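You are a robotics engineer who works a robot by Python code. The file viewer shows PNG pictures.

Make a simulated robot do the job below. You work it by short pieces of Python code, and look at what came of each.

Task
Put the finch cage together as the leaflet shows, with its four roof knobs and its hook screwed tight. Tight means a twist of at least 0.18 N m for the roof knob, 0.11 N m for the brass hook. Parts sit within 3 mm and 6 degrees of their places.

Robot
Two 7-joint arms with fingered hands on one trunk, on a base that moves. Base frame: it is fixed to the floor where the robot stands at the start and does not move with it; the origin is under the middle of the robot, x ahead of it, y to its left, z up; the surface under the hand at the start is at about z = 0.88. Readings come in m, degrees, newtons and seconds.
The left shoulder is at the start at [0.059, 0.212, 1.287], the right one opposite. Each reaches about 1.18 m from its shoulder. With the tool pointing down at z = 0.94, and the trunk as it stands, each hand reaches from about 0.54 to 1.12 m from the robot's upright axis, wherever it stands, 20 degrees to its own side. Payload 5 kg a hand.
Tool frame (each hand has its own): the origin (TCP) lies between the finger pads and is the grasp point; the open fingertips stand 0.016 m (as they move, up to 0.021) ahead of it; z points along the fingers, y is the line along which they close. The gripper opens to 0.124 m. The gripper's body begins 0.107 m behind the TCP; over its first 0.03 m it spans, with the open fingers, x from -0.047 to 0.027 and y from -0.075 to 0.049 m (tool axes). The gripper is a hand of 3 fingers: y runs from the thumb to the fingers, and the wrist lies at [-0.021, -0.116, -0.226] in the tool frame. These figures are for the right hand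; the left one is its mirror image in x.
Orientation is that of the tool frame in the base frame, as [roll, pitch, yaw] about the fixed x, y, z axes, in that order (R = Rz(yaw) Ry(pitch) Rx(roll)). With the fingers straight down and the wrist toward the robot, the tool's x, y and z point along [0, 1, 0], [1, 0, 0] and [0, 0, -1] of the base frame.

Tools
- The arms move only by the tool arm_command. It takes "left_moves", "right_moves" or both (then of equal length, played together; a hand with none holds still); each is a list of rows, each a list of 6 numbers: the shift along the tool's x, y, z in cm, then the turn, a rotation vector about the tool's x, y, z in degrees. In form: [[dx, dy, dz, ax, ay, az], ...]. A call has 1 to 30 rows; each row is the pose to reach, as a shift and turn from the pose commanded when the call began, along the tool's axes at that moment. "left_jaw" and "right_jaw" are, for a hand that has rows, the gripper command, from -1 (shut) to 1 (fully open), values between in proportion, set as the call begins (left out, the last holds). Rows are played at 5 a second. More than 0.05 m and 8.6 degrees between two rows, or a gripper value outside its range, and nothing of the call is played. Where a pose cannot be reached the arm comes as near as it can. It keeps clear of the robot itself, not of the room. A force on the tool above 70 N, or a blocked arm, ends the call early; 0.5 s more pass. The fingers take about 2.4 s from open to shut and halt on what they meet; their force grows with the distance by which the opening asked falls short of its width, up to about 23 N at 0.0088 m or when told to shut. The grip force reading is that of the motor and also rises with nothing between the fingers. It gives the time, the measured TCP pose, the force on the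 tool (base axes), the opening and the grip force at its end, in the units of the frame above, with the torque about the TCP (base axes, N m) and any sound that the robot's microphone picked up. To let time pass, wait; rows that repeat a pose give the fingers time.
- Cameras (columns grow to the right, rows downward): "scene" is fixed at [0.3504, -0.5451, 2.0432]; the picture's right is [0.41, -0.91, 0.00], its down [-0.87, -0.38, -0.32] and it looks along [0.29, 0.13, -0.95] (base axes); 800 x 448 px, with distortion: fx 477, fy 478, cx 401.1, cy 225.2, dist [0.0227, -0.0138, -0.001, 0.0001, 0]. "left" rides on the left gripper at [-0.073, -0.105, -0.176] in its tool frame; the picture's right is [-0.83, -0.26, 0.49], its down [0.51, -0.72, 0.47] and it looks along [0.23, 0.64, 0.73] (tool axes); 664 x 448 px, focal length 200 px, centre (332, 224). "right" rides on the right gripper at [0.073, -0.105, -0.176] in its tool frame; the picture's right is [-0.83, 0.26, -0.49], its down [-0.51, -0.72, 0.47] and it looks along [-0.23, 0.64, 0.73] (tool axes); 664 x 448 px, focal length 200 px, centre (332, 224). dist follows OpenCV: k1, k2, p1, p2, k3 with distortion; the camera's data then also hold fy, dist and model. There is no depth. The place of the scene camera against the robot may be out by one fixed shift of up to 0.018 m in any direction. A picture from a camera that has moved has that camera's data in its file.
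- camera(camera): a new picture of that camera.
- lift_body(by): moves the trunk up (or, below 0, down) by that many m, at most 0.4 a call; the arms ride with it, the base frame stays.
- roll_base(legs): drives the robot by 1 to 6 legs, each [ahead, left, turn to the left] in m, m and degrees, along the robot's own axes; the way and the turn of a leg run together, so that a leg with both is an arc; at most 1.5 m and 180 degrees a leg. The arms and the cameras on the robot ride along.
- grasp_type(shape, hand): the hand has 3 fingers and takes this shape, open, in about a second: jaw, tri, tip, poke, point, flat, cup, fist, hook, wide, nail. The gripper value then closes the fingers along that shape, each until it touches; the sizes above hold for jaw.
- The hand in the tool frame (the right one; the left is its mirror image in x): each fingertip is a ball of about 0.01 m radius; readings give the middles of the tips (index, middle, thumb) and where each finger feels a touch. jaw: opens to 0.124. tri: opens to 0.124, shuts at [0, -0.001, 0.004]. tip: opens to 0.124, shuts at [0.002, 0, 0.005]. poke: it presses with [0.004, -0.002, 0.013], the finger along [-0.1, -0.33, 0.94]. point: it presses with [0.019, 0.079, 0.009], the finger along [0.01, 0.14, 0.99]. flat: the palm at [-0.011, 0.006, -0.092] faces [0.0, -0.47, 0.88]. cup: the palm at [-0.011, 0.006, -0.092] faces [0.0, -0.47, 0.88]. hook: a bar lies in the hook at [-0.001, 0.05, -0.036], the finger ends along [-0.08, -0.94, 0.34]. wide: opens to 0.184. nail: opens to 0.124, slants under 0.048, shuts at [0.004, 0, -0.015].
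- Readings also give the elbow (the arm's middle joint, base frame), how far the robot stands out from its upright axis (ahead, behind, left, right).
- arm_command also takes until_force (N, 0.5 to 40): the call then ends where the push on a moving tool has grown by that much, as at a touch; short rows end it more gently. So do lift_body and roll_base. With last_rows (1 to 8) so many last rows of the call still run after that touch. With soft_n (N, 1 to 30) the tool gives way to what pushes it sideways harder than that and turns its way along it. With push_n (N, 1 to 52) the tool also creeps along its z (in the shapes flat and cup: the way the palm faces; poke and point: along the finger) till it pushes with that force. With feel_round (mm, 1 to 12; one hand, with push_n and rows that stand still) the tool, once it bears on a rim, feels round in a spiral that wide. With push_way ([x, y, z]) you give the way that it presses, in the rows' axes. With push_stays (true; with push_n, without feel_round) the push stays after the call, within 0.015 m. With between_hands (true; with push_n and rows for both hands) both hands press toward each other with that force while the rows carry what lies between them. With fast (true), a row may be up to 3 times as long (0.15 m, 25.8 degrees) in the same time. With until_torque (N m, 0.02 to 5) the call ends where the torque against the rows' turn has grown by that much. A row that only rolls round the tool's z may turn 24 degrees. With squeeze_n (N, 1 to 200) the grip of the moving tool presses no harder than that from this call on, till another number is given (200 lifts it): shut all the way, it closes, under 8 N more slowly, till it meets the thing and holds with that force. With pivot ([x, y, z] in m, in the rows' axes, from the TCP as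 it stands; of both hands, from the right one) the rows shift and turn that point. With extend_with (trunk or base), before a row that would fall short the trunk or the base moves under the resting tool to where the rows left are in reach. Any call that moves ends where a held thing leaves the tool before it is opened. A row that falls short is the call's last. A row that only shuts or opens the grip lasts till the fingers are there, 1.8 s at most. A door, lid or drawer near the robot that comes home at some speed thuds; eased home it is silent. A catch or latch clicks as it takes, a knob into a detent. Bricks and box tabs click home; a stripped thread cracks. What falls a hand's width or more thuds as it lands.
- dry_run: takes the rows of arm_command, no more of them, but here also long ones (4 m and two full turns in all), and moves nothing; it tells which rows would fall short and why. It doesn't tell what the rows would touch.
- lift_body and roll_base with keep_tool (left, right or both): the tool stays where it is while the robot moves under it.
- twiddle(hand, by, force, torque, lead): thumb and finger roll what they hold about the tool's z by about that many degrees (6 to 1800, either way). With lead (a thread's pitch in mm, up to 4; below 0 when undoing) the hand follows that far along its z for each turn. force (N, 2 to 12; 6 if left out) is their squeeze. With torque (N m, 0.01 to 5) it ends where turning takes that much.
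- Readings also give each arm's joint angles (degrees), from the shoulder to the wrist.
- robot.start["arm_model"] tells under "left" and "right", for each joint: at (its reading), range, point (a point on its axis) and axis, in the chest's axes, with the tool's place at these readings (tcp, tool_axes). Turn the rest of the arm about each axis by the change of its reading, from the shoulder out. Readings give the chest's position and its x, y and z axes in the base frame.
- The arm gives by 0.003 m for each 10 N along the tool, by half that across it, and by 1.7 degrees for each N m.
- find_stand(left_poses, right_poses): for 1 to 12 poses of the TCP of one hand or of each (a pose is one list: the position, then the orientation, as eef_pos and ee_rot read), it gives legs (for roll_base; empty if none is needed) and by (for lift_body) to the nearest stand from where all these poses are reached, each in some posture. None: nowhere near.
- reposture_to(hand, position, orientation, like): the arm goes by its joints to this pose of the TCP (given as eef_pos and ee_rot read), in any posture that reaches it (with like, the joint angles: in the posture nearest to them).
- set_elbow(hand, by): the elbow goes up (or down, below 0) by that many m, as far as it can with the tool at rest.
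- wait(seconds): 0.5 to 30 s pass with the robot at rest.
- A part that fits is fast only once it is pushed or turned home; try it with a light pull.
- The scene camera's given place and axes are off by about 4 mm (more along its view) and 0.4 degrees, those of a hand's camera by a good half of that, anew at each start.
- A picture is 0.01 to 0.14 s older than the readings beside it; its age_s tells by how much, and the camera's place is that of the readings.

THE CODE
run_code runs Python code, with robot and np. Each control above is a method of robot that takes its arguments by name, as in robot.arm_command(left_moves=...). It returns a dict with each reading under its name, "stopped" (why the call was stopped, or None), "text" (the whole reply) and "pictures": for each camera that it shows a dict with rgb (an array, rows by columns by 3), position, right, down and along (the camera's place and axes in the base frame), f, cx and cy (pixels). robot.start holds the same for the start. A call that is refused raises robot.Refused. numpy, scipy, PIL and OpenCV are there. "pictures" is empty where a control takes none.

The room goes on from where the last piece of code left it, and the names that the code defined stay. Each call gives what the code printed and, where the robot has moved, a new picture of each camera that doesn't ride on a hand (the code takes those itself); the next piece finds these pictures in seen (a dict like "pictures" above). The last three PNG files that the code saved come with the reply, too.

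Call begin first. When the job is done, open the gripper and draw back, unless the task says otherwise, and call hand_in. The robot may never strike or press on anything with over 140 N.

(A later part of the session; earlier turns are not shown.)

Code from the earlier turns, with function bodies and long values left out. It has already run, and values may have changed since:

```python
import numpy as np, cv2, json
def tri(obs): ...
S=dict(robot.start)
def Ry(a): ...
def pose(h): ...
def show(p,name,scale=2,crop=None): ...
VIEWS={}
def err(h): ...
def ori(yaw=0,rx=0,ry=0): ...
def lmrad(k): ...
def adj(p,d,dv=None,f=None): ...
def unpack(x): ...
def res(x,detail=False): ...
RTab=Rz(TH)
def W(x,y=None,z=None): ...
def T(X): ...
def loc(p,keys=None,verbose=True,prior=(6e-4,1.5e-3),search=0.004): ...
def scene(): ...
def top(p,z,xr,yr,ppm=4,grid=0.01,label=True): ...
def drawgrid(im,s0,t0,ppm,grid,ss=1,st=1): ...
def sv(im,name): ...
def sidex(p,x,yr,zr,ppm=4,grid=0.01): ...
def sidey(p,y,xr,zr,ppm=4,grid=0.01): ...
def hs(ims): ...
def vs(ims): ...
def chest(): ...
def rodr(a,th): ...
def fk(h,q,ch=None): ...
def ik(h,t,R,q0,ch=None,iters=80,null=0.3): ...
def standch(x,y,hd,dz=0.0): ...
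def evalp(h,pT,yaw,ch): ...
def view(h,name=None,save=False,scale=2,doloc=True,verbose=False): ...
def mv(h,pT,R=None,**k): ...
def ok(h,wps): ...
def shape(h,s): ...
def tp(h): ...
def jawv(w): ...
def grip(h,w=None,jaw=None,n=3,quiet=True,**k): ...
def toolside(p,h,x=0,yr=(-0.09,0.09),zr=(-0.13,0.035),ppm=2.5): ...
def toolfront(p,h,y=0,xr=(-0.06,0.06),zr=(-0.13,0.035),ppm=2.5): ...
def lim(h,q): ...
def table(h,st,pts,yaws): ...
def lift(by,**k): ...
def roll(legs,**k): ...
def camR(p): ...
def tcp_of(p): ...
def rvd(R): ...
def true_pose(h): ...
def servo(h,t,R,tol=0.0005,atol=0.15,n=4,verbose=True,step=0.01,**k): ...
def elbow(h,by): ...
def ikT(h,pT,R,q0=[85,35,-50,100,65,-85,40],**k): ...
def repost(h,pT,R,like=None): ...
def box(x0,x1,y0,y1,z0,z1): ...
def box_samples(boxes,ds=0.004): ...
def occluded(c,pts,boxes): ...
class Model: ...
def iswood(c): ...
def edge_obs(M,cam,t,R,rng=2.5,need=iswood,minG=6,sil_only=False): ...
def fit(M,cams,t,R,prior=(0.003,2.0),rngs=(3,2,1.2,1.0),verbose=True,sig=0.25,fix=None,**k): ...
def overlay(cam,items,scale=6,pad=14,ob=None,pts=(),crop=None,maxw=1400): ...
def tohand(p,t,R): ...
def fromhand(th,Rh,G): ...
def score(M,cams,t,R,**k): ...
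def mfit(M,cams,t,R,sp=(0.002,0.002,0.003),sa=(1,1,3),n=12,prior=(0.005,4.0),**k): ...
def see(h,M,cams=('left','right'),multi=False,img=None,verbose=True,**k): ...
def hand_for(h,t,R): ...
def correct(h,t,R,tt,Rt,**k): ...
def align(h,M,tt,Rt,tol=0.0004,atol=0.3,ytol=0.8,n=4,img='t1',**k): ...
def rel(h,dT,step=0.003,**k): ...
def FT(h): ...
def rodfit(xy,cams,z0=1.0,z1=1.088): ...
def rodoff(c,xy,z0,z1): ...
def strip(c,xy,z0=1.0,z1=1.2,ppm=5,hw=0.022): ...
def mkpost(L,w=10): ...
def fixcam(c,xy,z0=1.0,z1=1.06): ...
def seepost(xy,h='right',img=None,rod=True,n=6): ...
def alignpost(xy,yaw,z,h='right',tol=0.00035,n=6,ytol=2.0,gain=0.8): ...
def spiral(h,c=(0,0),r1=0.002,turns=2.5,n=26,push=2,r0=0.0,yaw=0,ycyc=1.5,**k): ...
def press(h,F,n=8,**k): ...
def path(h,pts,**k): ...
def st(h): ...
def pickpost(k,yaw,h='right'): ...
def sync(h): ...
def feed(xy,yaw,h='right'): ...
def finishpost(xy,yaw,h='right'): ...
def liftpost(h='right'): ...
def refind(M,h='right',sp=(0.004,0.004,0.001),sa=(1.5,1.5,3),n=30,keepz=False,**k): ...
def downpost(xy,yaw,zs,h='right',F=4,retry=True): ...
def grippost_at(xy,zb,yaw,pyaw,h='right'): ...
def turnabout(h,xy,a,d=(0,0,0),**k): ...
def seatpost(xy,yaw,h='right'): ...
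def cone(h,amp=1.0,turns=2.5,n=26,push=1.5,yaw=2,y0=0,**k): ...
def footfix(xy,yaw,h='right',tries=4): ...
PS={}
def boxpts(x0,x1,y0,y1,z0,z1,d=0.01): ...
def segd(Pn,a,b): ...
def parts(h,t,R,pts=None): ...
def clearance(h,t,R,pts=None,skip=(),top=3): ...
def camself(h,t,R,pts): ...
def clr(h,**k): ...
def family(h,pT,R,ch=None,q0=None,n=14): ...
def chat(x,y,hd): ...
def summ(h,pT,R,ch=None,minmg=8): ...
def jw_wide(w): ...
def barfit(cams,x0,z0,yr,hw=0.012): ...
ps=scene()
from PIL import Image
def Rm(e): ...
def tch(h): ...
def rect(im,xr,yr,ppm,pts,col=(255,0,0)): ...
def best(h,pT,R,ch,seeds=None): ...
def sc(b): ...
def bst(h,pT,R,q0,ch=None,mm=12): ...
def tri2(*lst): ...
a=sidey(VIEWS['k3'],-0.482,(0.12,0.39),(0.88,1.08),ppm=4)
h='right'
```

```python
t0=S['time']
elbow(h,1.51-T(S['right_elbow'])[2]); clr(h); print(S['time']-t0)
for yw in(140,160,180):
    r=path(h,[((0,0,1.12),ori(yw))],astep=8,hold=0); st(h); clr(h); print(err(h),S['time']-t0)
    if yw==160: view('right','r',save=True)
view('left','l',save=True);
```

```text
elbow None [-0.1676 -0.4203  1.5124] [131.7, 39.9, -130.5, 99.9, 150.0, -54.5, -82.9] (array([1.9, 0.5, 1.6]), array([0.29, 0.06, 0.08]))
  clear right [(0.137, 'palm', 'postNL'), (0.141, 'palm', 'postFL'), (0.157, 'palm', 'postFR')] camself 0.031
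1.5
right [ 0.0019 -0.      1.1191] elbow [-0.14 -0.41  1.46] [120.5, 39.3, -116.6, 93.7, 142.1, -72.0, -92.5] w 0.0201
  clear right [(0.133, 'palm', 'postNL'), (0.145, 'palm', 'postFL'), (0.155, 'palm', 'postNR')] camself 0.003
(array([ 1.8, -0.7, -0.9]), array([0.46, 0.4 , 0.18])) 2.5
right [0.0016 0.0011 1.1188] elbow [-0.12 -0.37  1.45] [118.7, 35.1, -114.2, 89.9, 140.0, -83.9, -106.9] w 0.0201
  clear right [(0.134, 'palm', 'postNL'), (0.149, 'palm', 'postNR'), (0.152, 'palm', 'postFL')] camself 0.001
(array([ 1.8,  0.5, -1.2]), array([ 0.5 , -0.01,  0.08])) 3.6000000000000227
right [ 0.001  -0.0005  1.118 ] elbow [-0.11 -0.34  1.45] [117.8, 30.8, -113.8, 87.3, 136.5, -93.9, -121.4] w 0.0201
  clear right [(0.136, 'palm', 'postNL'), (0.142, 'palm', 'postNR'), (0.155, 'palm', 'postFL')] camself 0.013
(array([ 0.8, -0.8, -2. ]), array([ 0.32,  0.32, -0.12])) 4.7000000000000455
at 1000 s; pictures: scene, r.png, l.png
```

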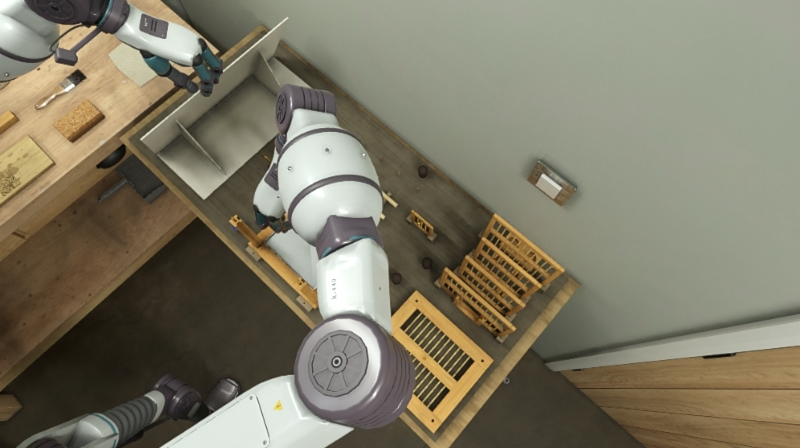

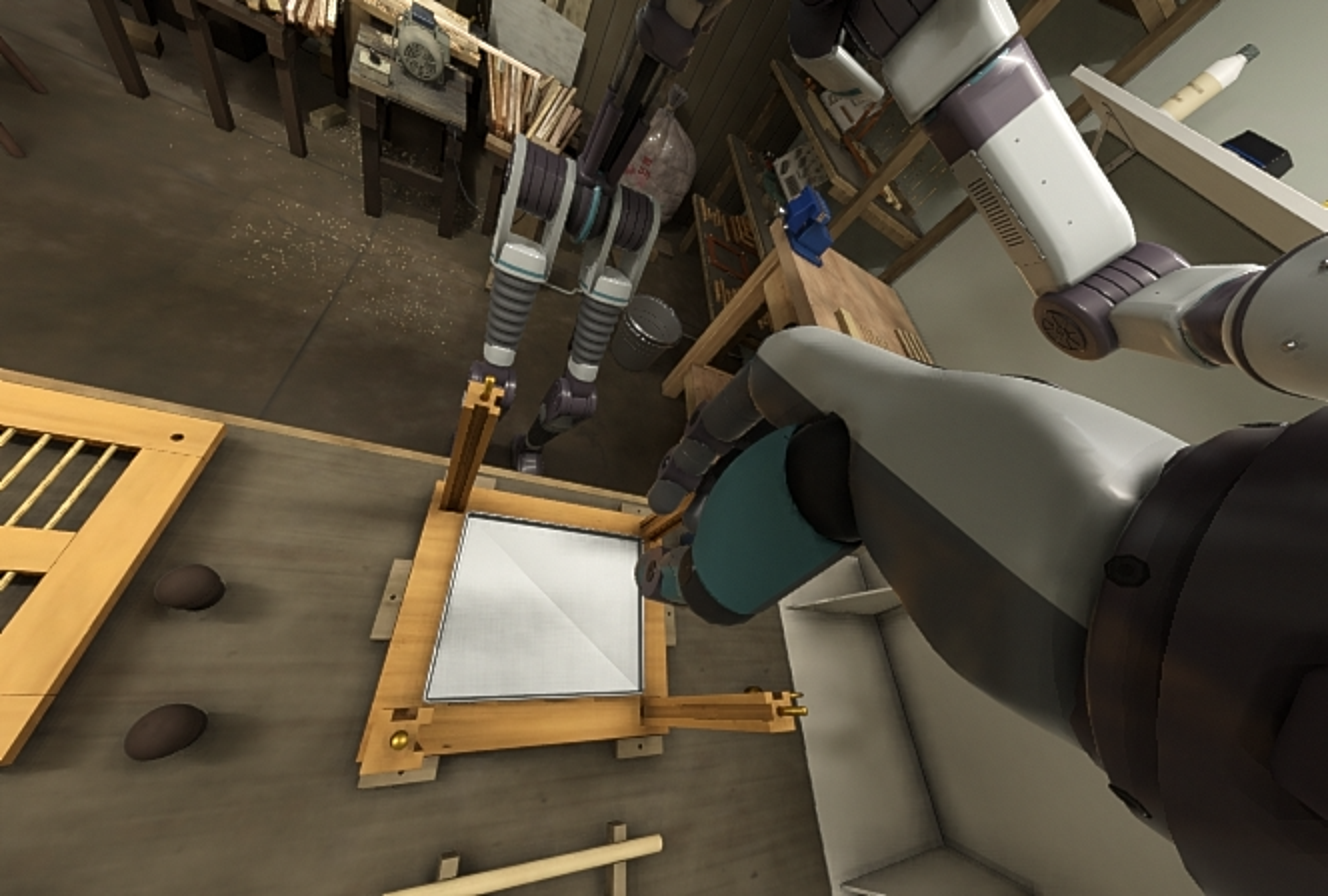

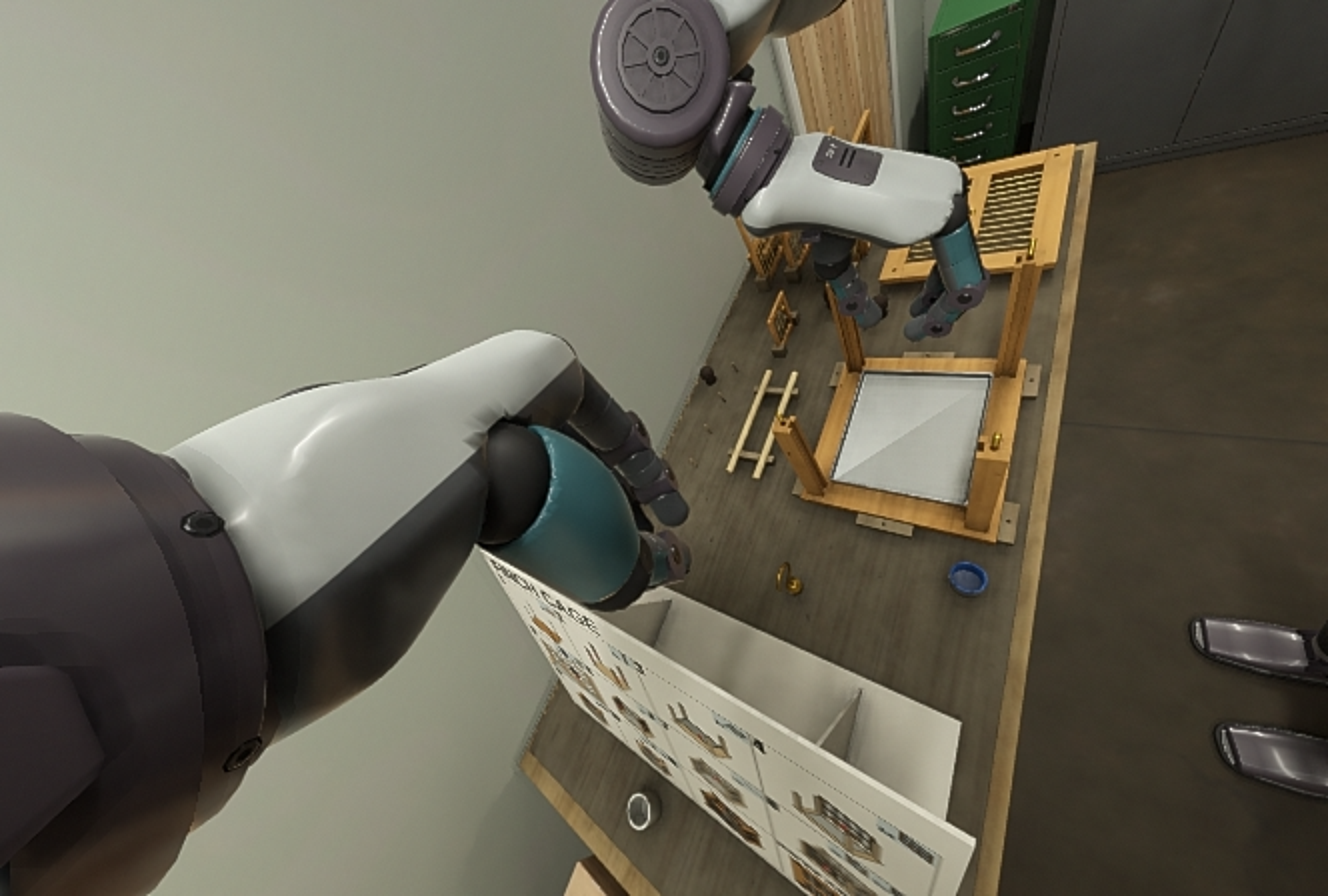

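```python
r=path(h,[((0,0,1.24),ori(180))],step=0.02); st(h); clr(h); print(err(h))
r=path(h,[((0.085,0,1.24),ori(180))],step=0.02); st(h); clr(h); print(err(h))
for yw in(-45,-60,-75):
    Rr=ori(yw); off=T(W(0,0,0)+Rr@np.array([-0.073,-0.105,-0.176])); pT=np.array([0.085,0.245,1.22])-off
    print(yw,pT,summ('left',pT,Rr))
```

```text
right [ 0.0019 -0.001   1.2389] elbow [-0.13 -0.34  1.5 ] [125.5, 31.1, -110.1, 86.1, 142.0, -102.0, -118.3] w 0.0201
  clear right [(np.float64(0.2), 'wrist', 'wall'), (np.float64(0.208), 'fore1', 'wall'), (np.float64(0.232), 'cam', 'wall')] camself 0.002
(array([ 1.5, -1.6, -1.1]), array([0.06, 0.19, 0.18]))
right [0.0871 0.0001 1.2384] elbow [-0.11 -0.3   1.49] [122.9, 24.6, -111.3, 68.2, 140.1, -109.1, -127.4] w 0.0201
  clear right [(np.float64(0.115), 'wrist', 'wall'), (np.float64(0.123), 'fore1', 'wall'), (np.float64(0.146), 'cam', 'wall')] camself 0.015
(array([ 2. , -0.6, -1.6]), array([0.09, 0.28, 0.18]))
-45 [0.2109 0.2224 1.044 ] elbow z 1.21..1.47 best (1.26, 54, 2, (0.026, 'wrist', 'leaflet'), 0.068)
-60 [0.2007 0.1906 1.044 ] elbow z 1.22..1.43 best (1.31, 51, 2, (0.04, 'wrist', 'leaflet'), 0.051)
-75 [0.1827 0.1625 1.044 ] elbow z 1.22..1.43 best (1.31, 47, 5, (0.049, 'fore', 'leaflet'), 0.028)
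at 1003 s; pictures: scene
```

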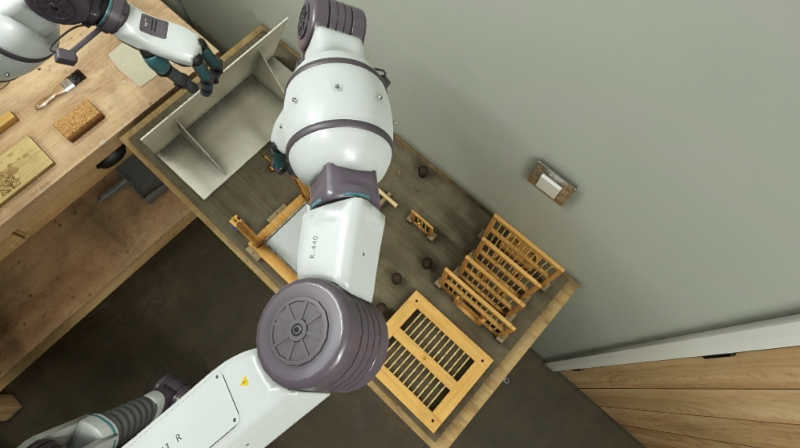

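```python
def campose(h,c,R):
    off=R@np.array([0.073 if h=='right' else -0.073,-0.105,-0.176]); return T(W(c)-off)
sync('left'); Rr=ori(-60); pT=campose('left',(0.085,0.225,1.21),Rr); print(pT)
r=path('left',[((0.17,0.19,1.2),ori(-55))],step=0.025); st('left'); clr('left')
r=path('left',[(pT,Rr)],step=0.02); st('left'); clr('left')
p=view('left','l',save=True); print(T(p['position']),p.get('nloc')); p=view('right','r',save=True); print(p.get('nloc'))
```

```text
[0.2007 0.1706 1.034 ]
left [0.1682 0.1904 1.2021] elbow [-0.25  0.49  1.27] [90.1, 28.9, -58.5, 78.0, 86.2, -76.9, -21.3] w 0.0049
  clear left [(0.12, 'fore', 'leaflet'), (0.127, 'fore2', 'leaflet'), (0.148, 'elbow', 'leaflet')] camself 0.045
left [0.2011 0.1698 1.036 ] elbow [-0.24  0.45  1.2 ] [81.6, 23.7, -61.6, 67.9, 84.7, -68.7, -35.1] w 0.0049
  clear left [(-0.003, 'fore', 'leaflet'), (0.017, 'fore2', 'leaflet'), (0.034, 'fore1', 'leaflet')] camself 0.035
[0.0844 0.223  1.2122] 6
6
at 1008 s; pictures: scene, l.png, r.png
```

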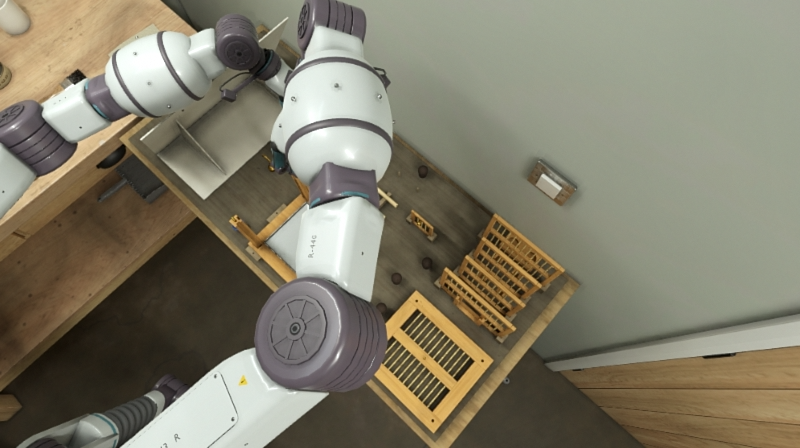

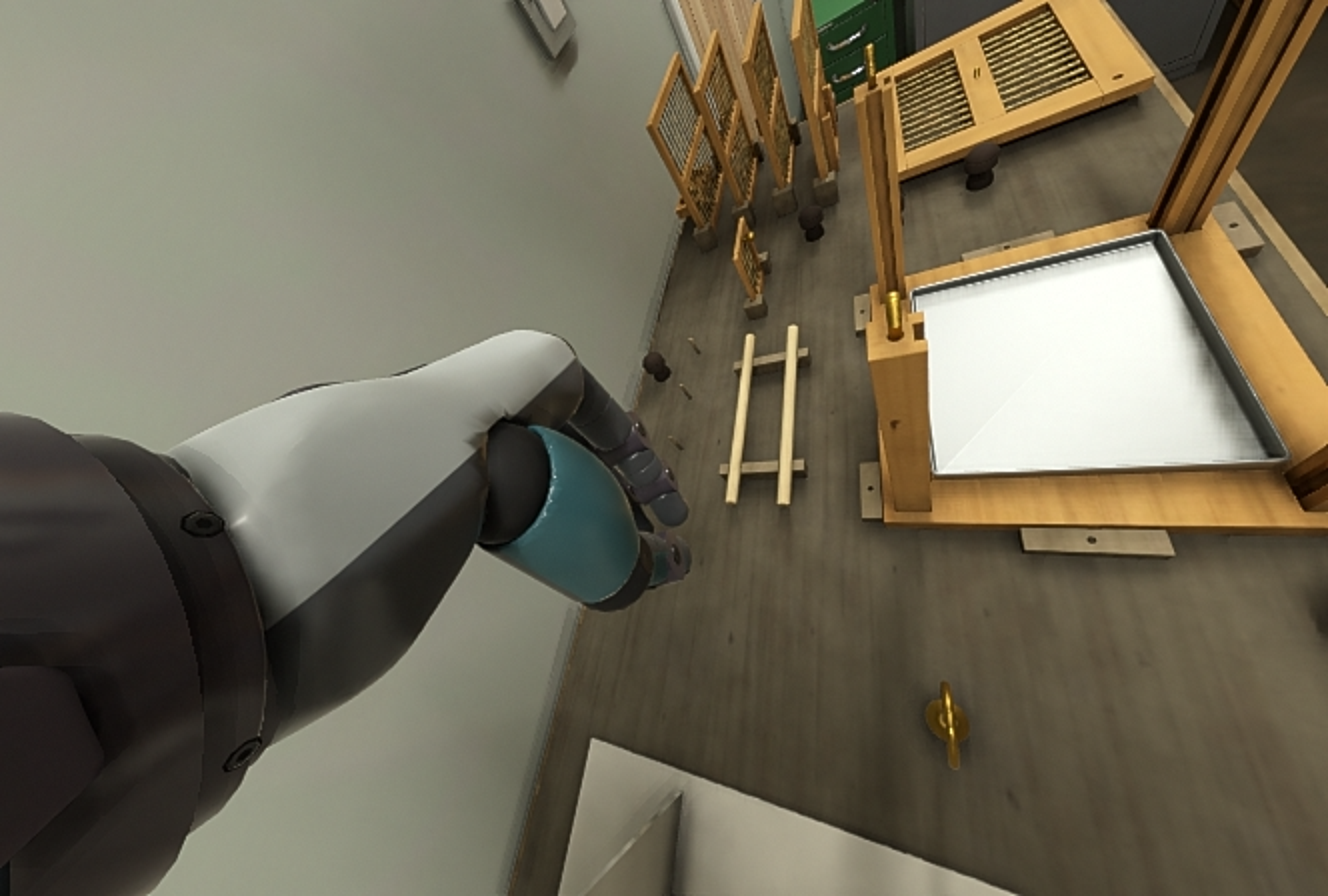

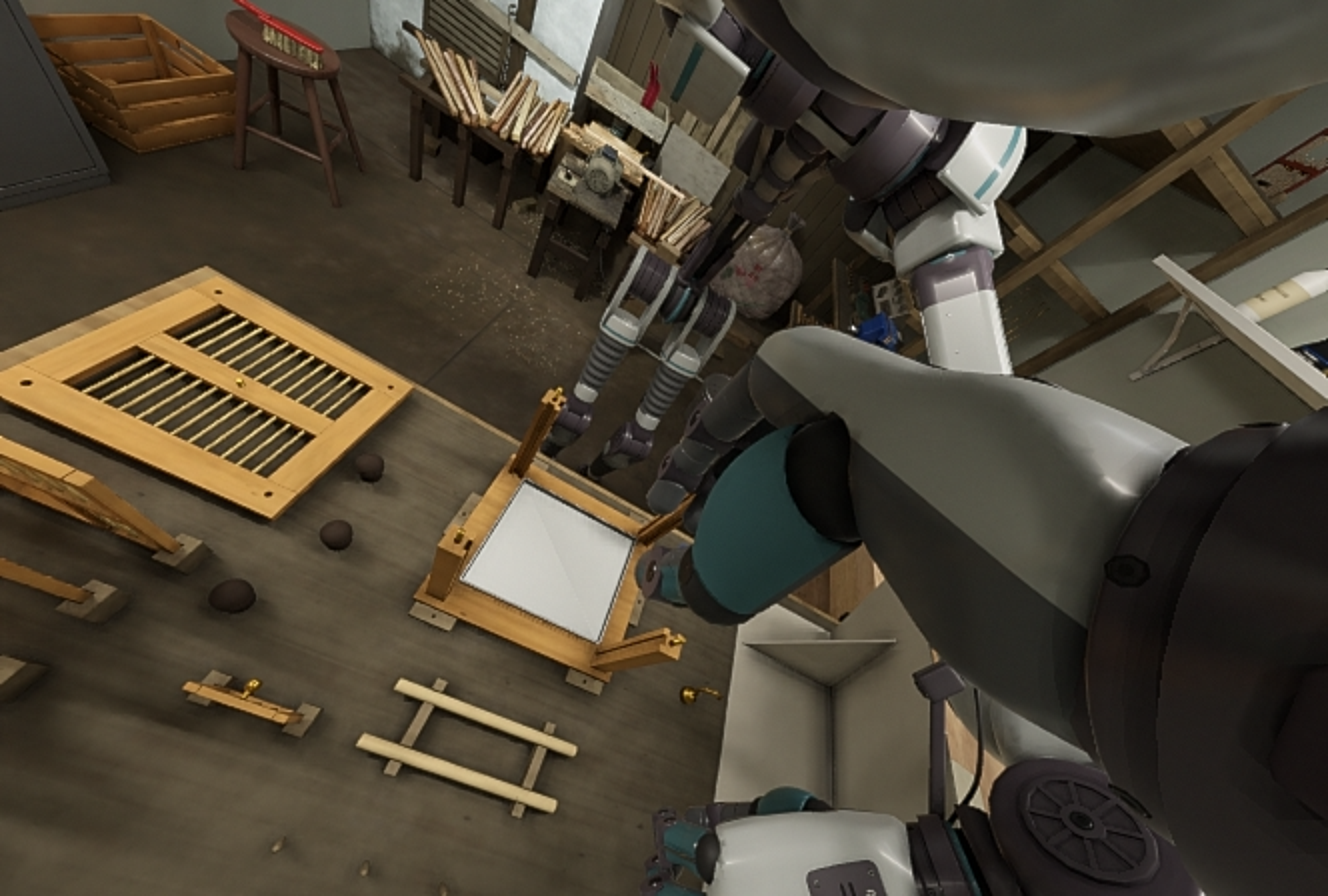

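```python
print(S['left_wrist_force'],S['left_ft_torque'])
s1=scene()
elbow('left',0.12); clr('left')
s2=scene()
crop=lambda p:cv2.resize(p['rgb'][0:210,100:340],None,fx=2.6,fy=2.6,interpolation=cv2.INTER_CUBIC)
Image.fromarray(np.hstack([crop(ps),crop(s1),crop(s2)])).save('a.png')
```

```text
[-0.1, -1.1, 0.2] [0.0, -0.04, -0.01]
elbow None [-0.2282  0.4787  1.32  ] [99.6, 27.1, -95.6, 68.1, 111.6, -51.0, -37.9] (array([-1.2, -0.5,  0.6]), array([ 0.1 ,  0.02, -0.02]))
  clear left [(0.048, 'fore', 'leaflet'), (0.051, 'wrist', 'leaflet'), (0.062, 'fore1', 'leaflet')] camself 0.055
at 1010 s; pictures: scene, a.png
```

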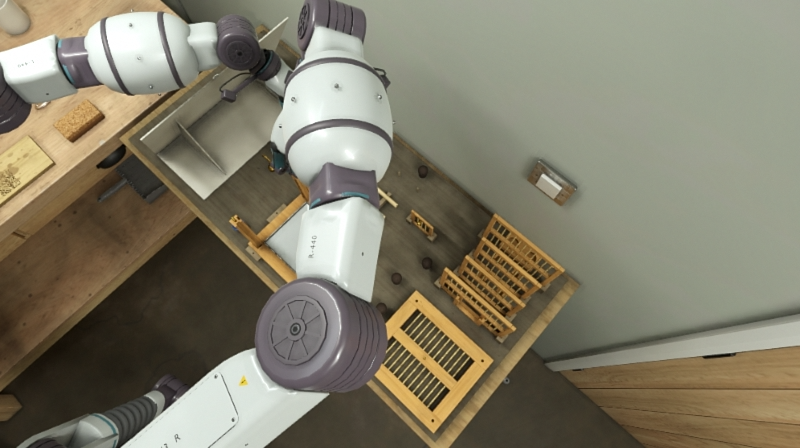

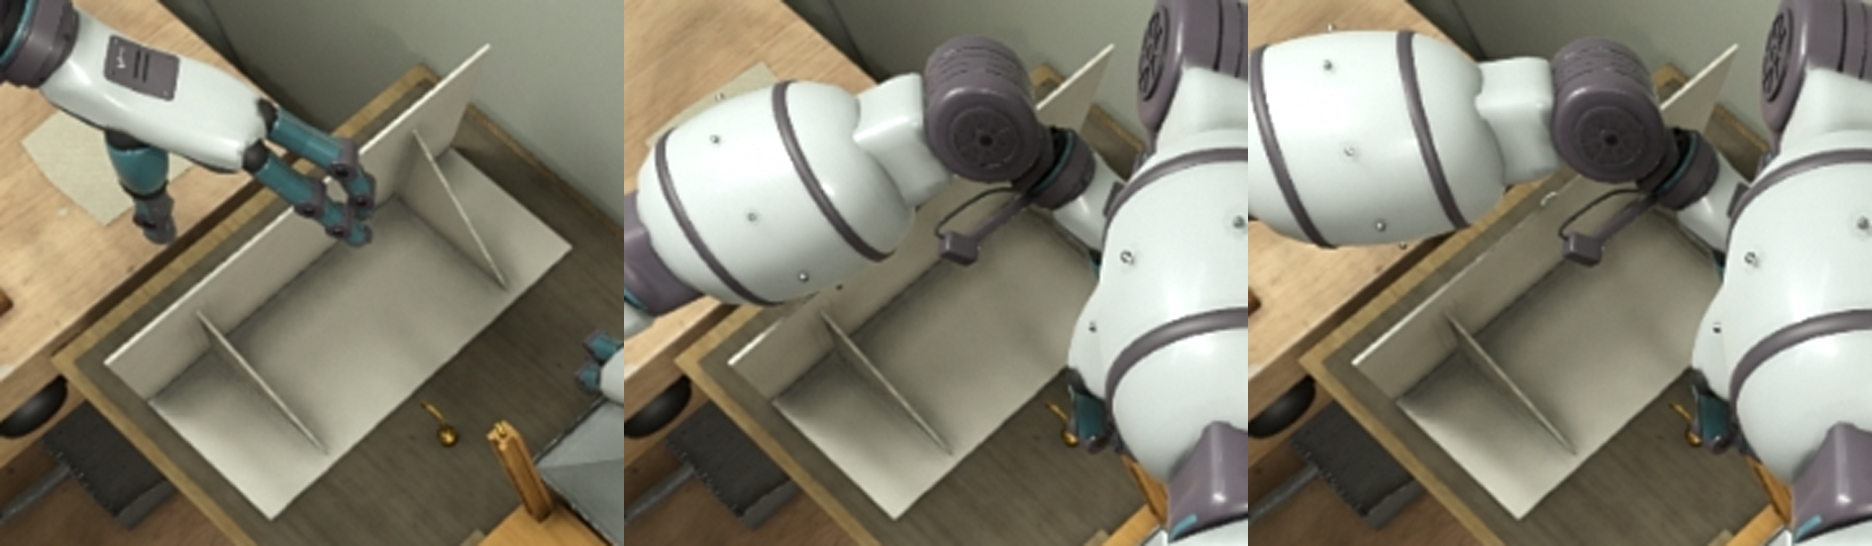

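```python
sync(h)
r=path(h,[((0,0,1.24),ori(180)),((0,0,1.12),ori(180))],step=0.03,hold=0)
elbow(h,1.52-T(S['right_elbow'])[2])
r=path(h,[((0,0,1.12),ori(100))],astep=8,hold=0); st(h); clr(h)
r=path(h,[((0.05,-0.1,1.16),ori(40)),((0.24,-0.3895,1.12),ori(0))],step=0.03); st(h); clr(h)
print(PS)
```

```text
elbow None [-0.1267 -0.31    1.5209] [128.6, 25.6, -130.3, 88.1, 147.2, -86.4, -129.9] (array([ 1.6, -2.4,  0.2]), array([ 0.32, -0.32, -0.12]))
right [0.0002 0.001  1.1202] elbow [-0.18 -0.48  1.46] [125.2, 48.1, -120.2, 106.6, 130.7, -46.1, -52.7] w 0.0201
  clear right [(0.138, 'palm', 'postFL'), (0.139, 'palm', 'postNL'), (0.158, 'palm', 'postFR')] camself 0.052
right [ 0.2399 -0.3903  1.1201] elbow [-0.28 -0.58  1.41] [125.3, 66.3, -121.1, 87.2, 77.4, -48.0, 37.4] w 0.0201
  clear right [(0.062, 'palm', 'switch'), (np.float64(0.078), 'palm', 'wall'), (0.133, 'palm', 'side2')] camself 0.13
{(-0.085, 0.1): (array([ 0.4998, -0.079 ,  0.9037]), array([[ 0.9539,  0.3002,  0.0003],
       [-0.3002,  0.9539,  0.0006],
       [-0.0001, -0.0006,  1.    ]])), (-0.085, -0.1): (array([ 0.4362, -0.2678,  0.9036]), array([[ 0.3291, -0.9443,  0.    ],
       [ 0.9443,  0.3291, -0.001 ],
       [ 0.0009,  0.0003,  1.    ]])), (0.085, -0.1): (array([ 0.5976, -0.3216,  0.9036]), array([[-0.9472, -0.3206, -0.0006],
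       [ 0.3206, -0.9472,  0.0007],
       [-0.0008,  0.0005,  1.    ]])), (0.085, 0.1): (array([ 0.6608, -0.132 ,  0.9035]), array([[-0.3137,  0.9495, -0.0002],
       [-0.9495, -0.3137,  0.0004],
       [ 0.0003,  0.0003,  1.    ]]))}
at 1022 s; pictures: scene
```

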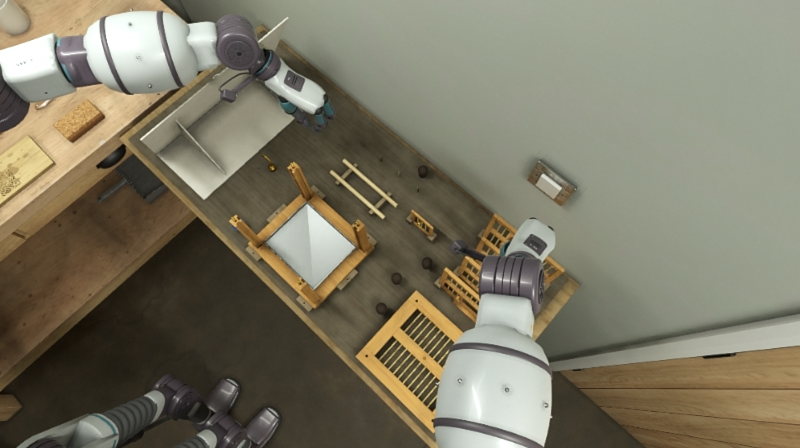

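```python
def panelM(wd,extra=()):
    w=wd/2
    return Model([box(-3.5,3.5,-w,-w+9,0,165),box(-3.5,3.5,w-9,w,0,165),box(-3.5,3.5,-w+9,w-9,156,165),box(-3.5,3.5,-w+9,w-9,0,9)],ds=0.004,extra=extra)
PAN=panelM(185); SID=panelM(155)
PANtop=Model(PAN.boxes,ds=0.003,keep=lambda p,d:p[:,2]>0.105)
pr=view('right','k4',save=True); pl=view('left','k5'); print(pr.get('nloc'),pl.get('nloc'))
cams=[VIEWS[k] for k in('k2','k3','k4','k5')]
tb,Rb=mfit(PANtop,cams,W(0.303,-0.3895,0.8933),RTab@Ry(1.3),sp=(0.001,0.001,0.001),sa=(0.3,0.5,0.5),n=6,prior=(0.003,1.0))
print(T(tb),rvd(RTab.T@Rb),'top',T(tb+Rb@[0,0,0.1605]))
sv(hs([overlay(c,[(PANtop,tb,Rb)],pad=10,ob=o,maxw=480) for c,o in zip(cams,fit.ob)]),'a')
```

```text
None 6
  score 494.5  fit n [279, 276, 146, 280] med 0.19 d [0.1 0.  0. ] [ 0.02 -0.03  0.01] sd [0.6  0.21 0.16] [0.08 0.24 0.06]
[ 0.3031 -0.3886  0.8925] [0.3086 1.3822 0.4402] top [ 0.3069 -0.3895  1.053 ]
at 1022 s; pictures: k4.png, a.png
```

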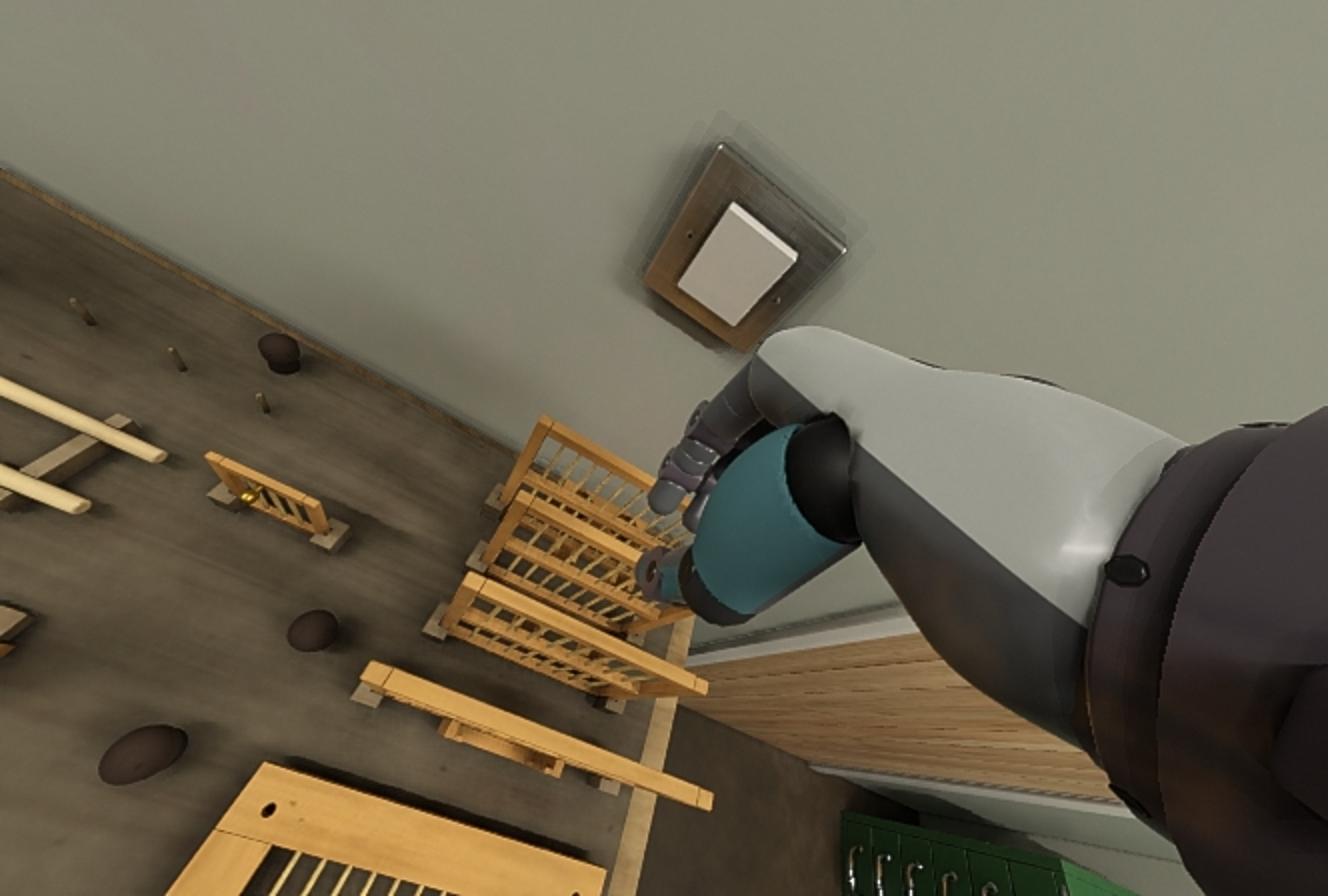

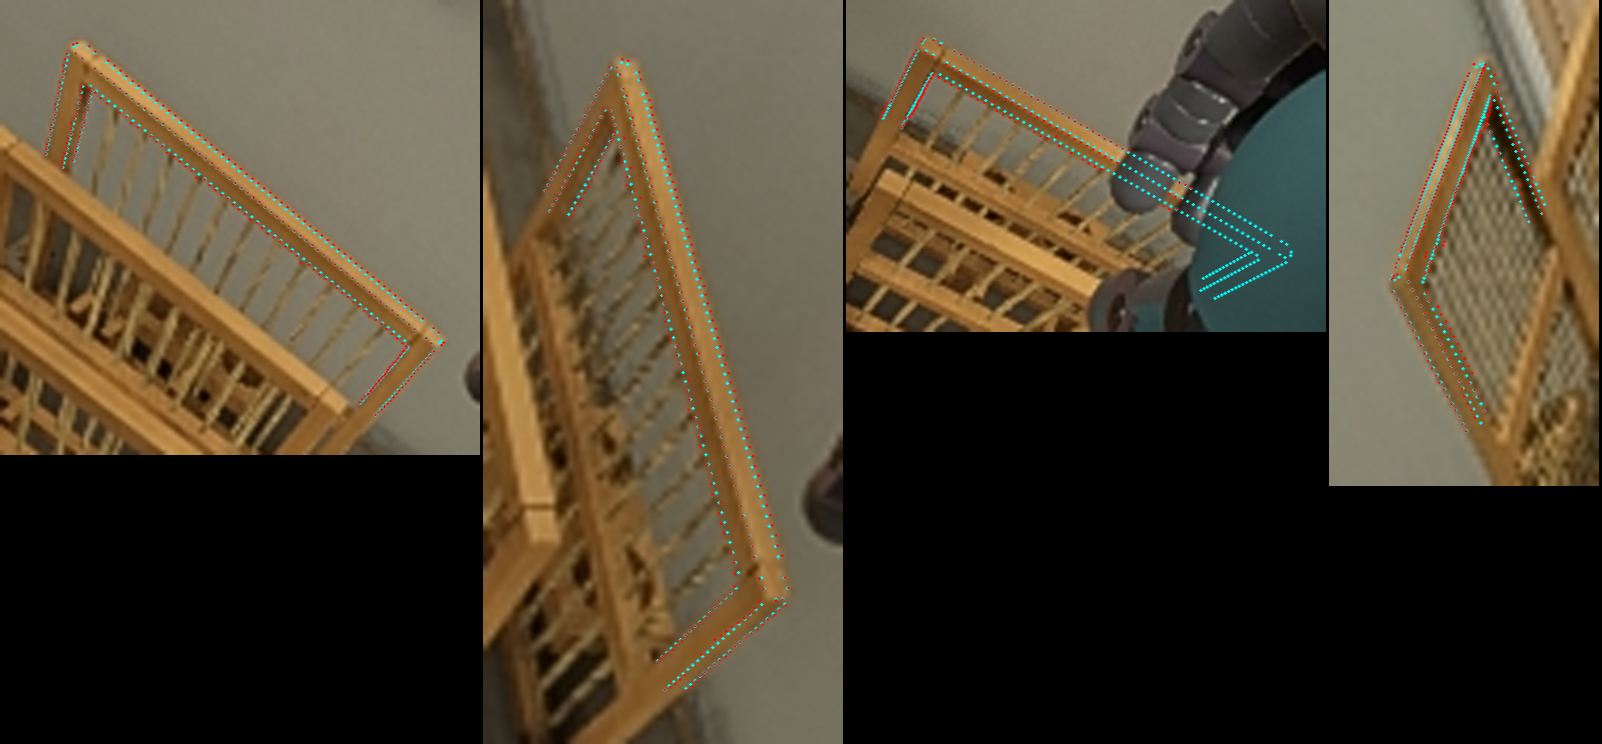

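```python
grip(h,w=0.017,n=2); sync(h)
Rg=ori(0.3,0,-3.2)
r=path(h,[((0.285,-0.3875,1.079),Rg)],step=0.01); st(h)
r=path(h,[((0.3045,-0.3875,1.079),Rg)],step=0.003,until_force=2.5); st(h); print(r['stopped'])
tm,Rm_,p=true_pose(h); print('true',T(tm),p.get('nloc'))
pl=view('left','k6'); pr=view('right','k7',save=True)
t,R=pose(h); tips=[t+R@np.array(f) for f in S['right_fingertips']]; print([T(x) for x in tips])
a=sidey(pl,-0.3875,(0.22,0.40),(1.0,1.25),ppm=3)
sv(hs([a,overlay(pr,[(PANtop,tb,Rb)],pts=tips,maxw=800)]),'a')
```

```text
right [ 0.2852 -0.3868  1.0784] elbow [-0.25 -0.56  1.41] [118.5, 61.6, -120.6, 80.1, 75.6, -40.3, 39.1] w 0.0173
right [ 0.3033 -0.3876  1.0787] elbow [-0.23 -0.55  1.41] [118.4, 59.3, -121.2, 76.2, 78.7, -39.3, 36.6] w 0.0173
None
true [ 0.3031 -0.3868  1.0801] None
[array([ 0.3209, -0.3802,  1.0747]), array([ 0.3211, -0.4034,  1.0746]), array([ 0.2837, -0.3878,  1.0736])]
at 1027 s; pictures: scene, k7.png, a.png
```

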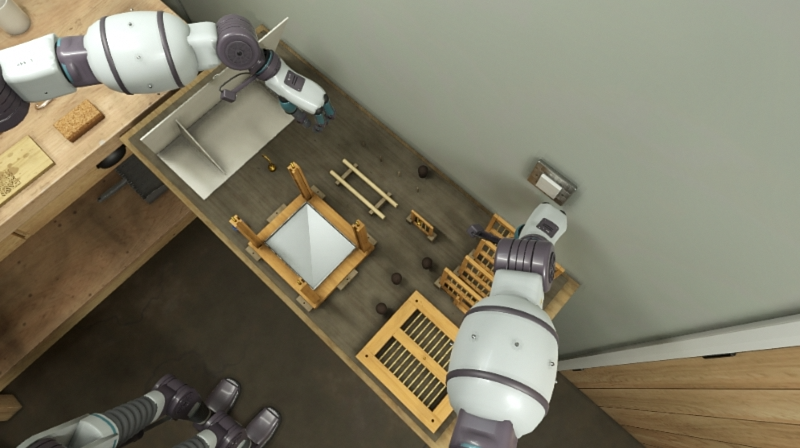

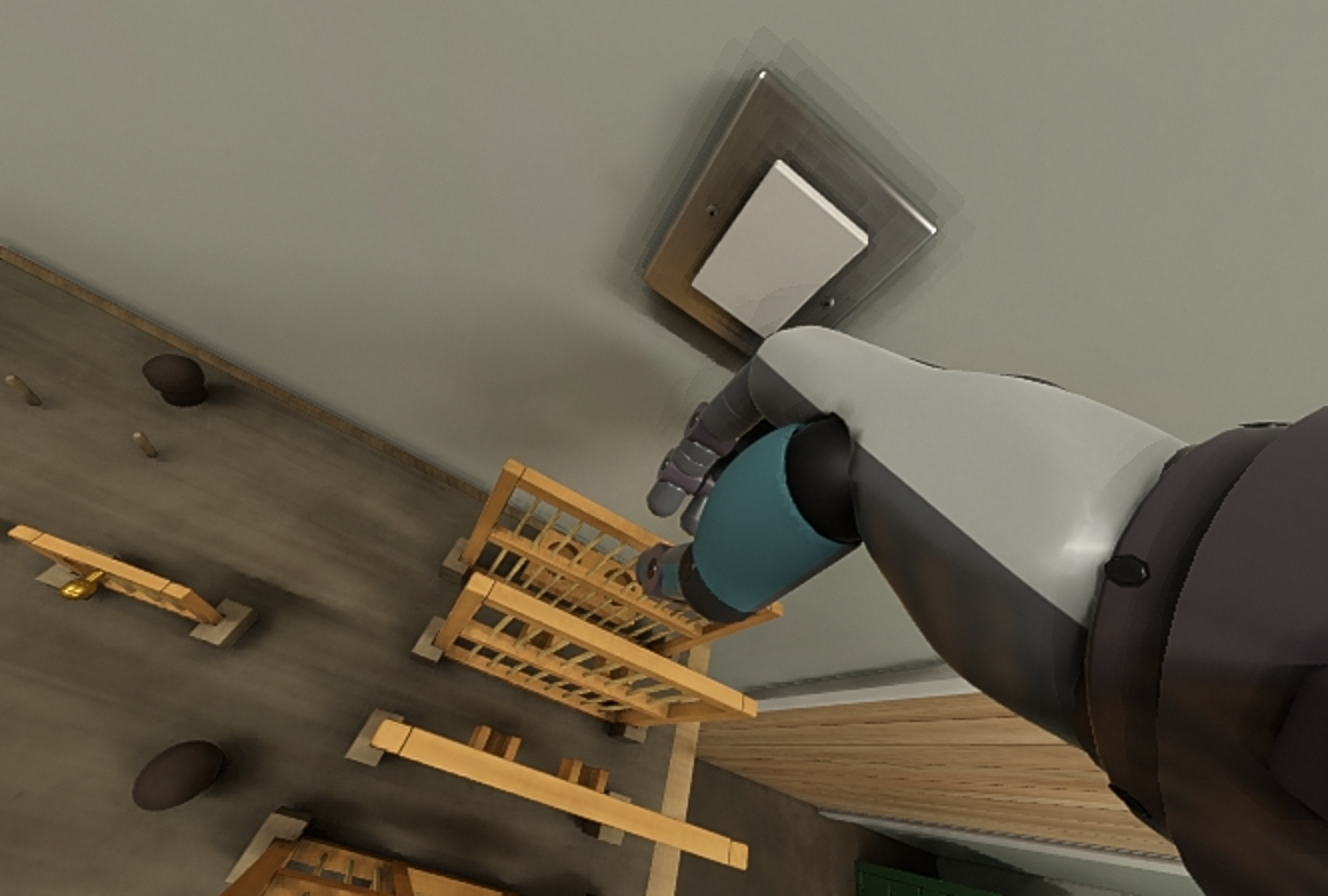

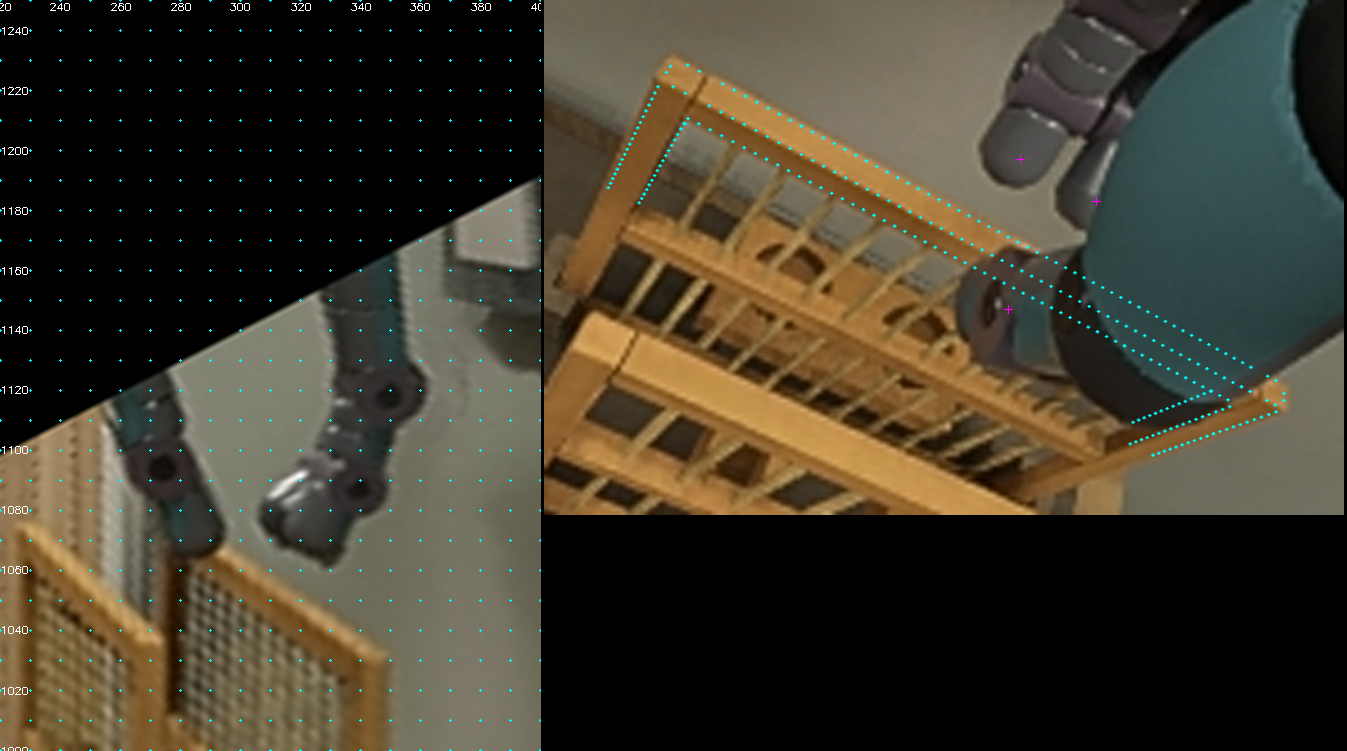

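```python
r=rel(h,(0.003,0,0),step=0.0015,until_force=2.5,hold=2,quiet=True); st(h)
dz=1.0568-tp(h)[2]
r=rel(h,(0,0,dz),step=0.003,until_force=2.5,hold=2,quiet=True); st(h); tch(h)
if not r['stopped']:
    pr=view('right','k7'); t1,R1=fit(PANtop,[pr,VIEWS['k5']],tb,Rb,prior=(0.002,0.5)); th,Rh=tcp_of(pr); print('rail in tool',Rh.T@(t1+R1@[0,0,0.1605]-th))
    print(tp(h))
    show(pr,'r',2)
```

```text
right [ 0.3078 -0.3866  1.0777] elbow [-0.23 -0.54  1.41] [118.2, 59.0, -121.0, 75.6, 79.1, -39.2, 36.3] w 0.0173
right [ 0.3076 -0.3863  1.059 ] elbow [-0.23 -0.54  1.4 ] [116.3, 58.7, -120.8, 75.1, 78.0, -37.7, 37.2] w 0.0173
  w 0.0173 F 0.1 tips [[0.0075, 0.0173, 0.005], [-0.0157, 0.0176, 0.005], [-0.0003, -0.0199, 0.004]] touch None force [0.03, -0.05, 0.46] [0.0, 0.04, 0.01]
  fit n [188, 268] med 0.19 d [-2.4  1.3  1.1] [0.33 0.02 0.2 ] sd [0.5  0.24 0.13] [0.1  0.19 0.07]
rail in tool [-0.0023 -0.0019  0.0035]
[ 0.3076 -0.3863  1.059 ]
at 1030 s; pictures: scene, r.png
```

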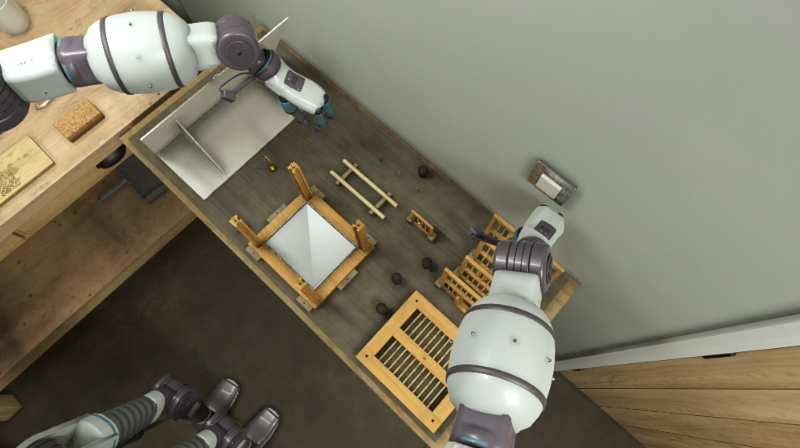

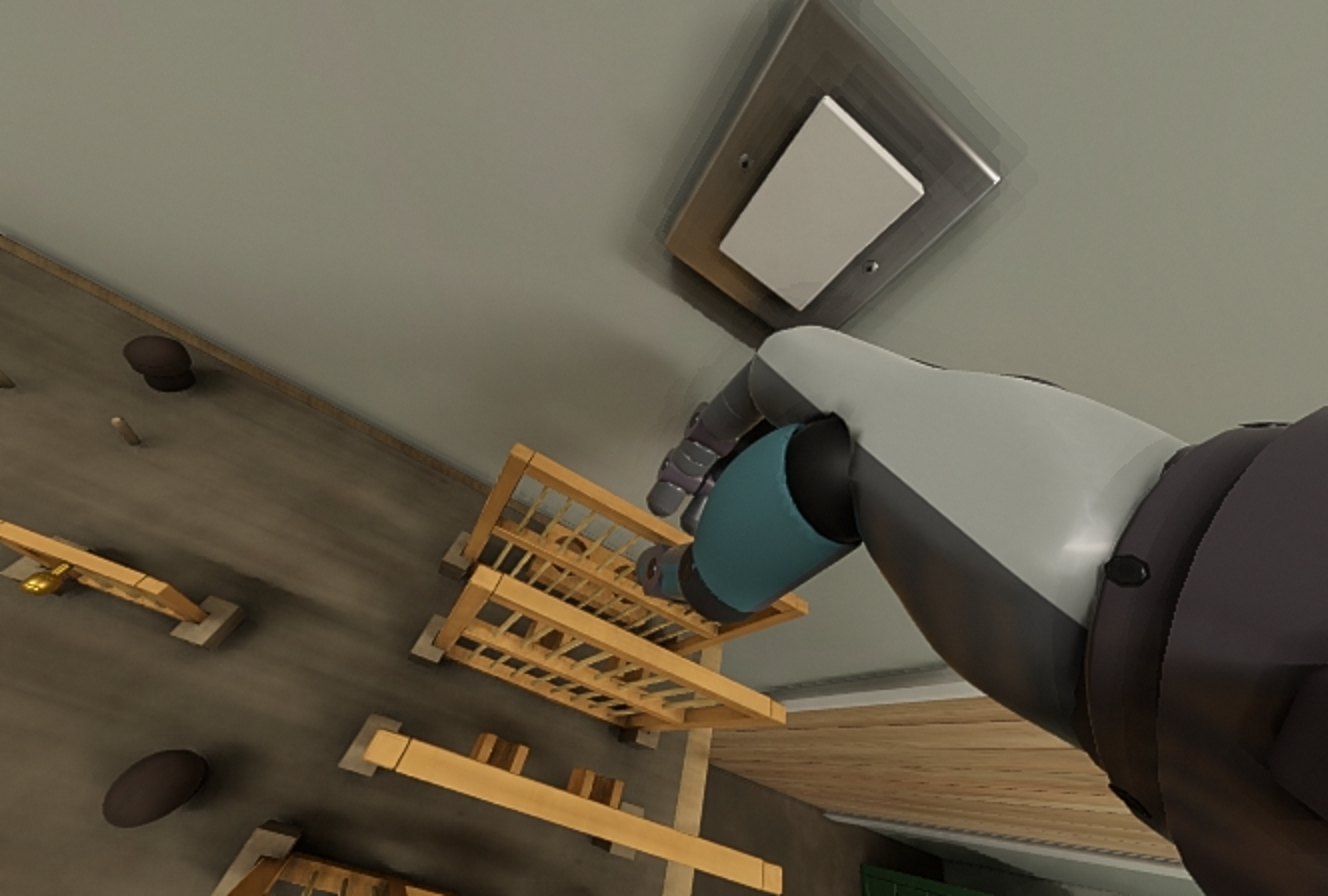

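```python
r=rel(h,(-0.001,0,-0.0015),step=0.001,hold=2,quiet=True); st(h)
r=grip(h,jaw=-1,n=4); tch(h); st(h)
```

```text
right [ 0.3063 -0.3881  1.0564] elbow [-0.23 -0.54  1.4 ] [116.2, 58.9, -120.8, 75.4, 77.7, -37.7, 37.5] w 0.0173
  w 0.004 F 22.6 tips [[0.0072, 0.0096, 0.0045], [-0.0159, 0.0113, 0.0046], [-0.0002, -0.0117, 0.0025]] touch [[0.007, 0.0035, 0.0036], [-0.0167, 0.0036, 0.0035], [0.0002, -0.0034, 0.004]] force [0.17, 0.11, 0.05] [0.02, 0.01, 0.03]
right [ 0.3059 -0.3866  1.0571] elbow [-0.23 -0.54  1.4 ] [116.2, 58.9, -120.8, 75.4, 77.7, -37.6, 37.5] w 0.004
at 1032 s; pictures: scene
```

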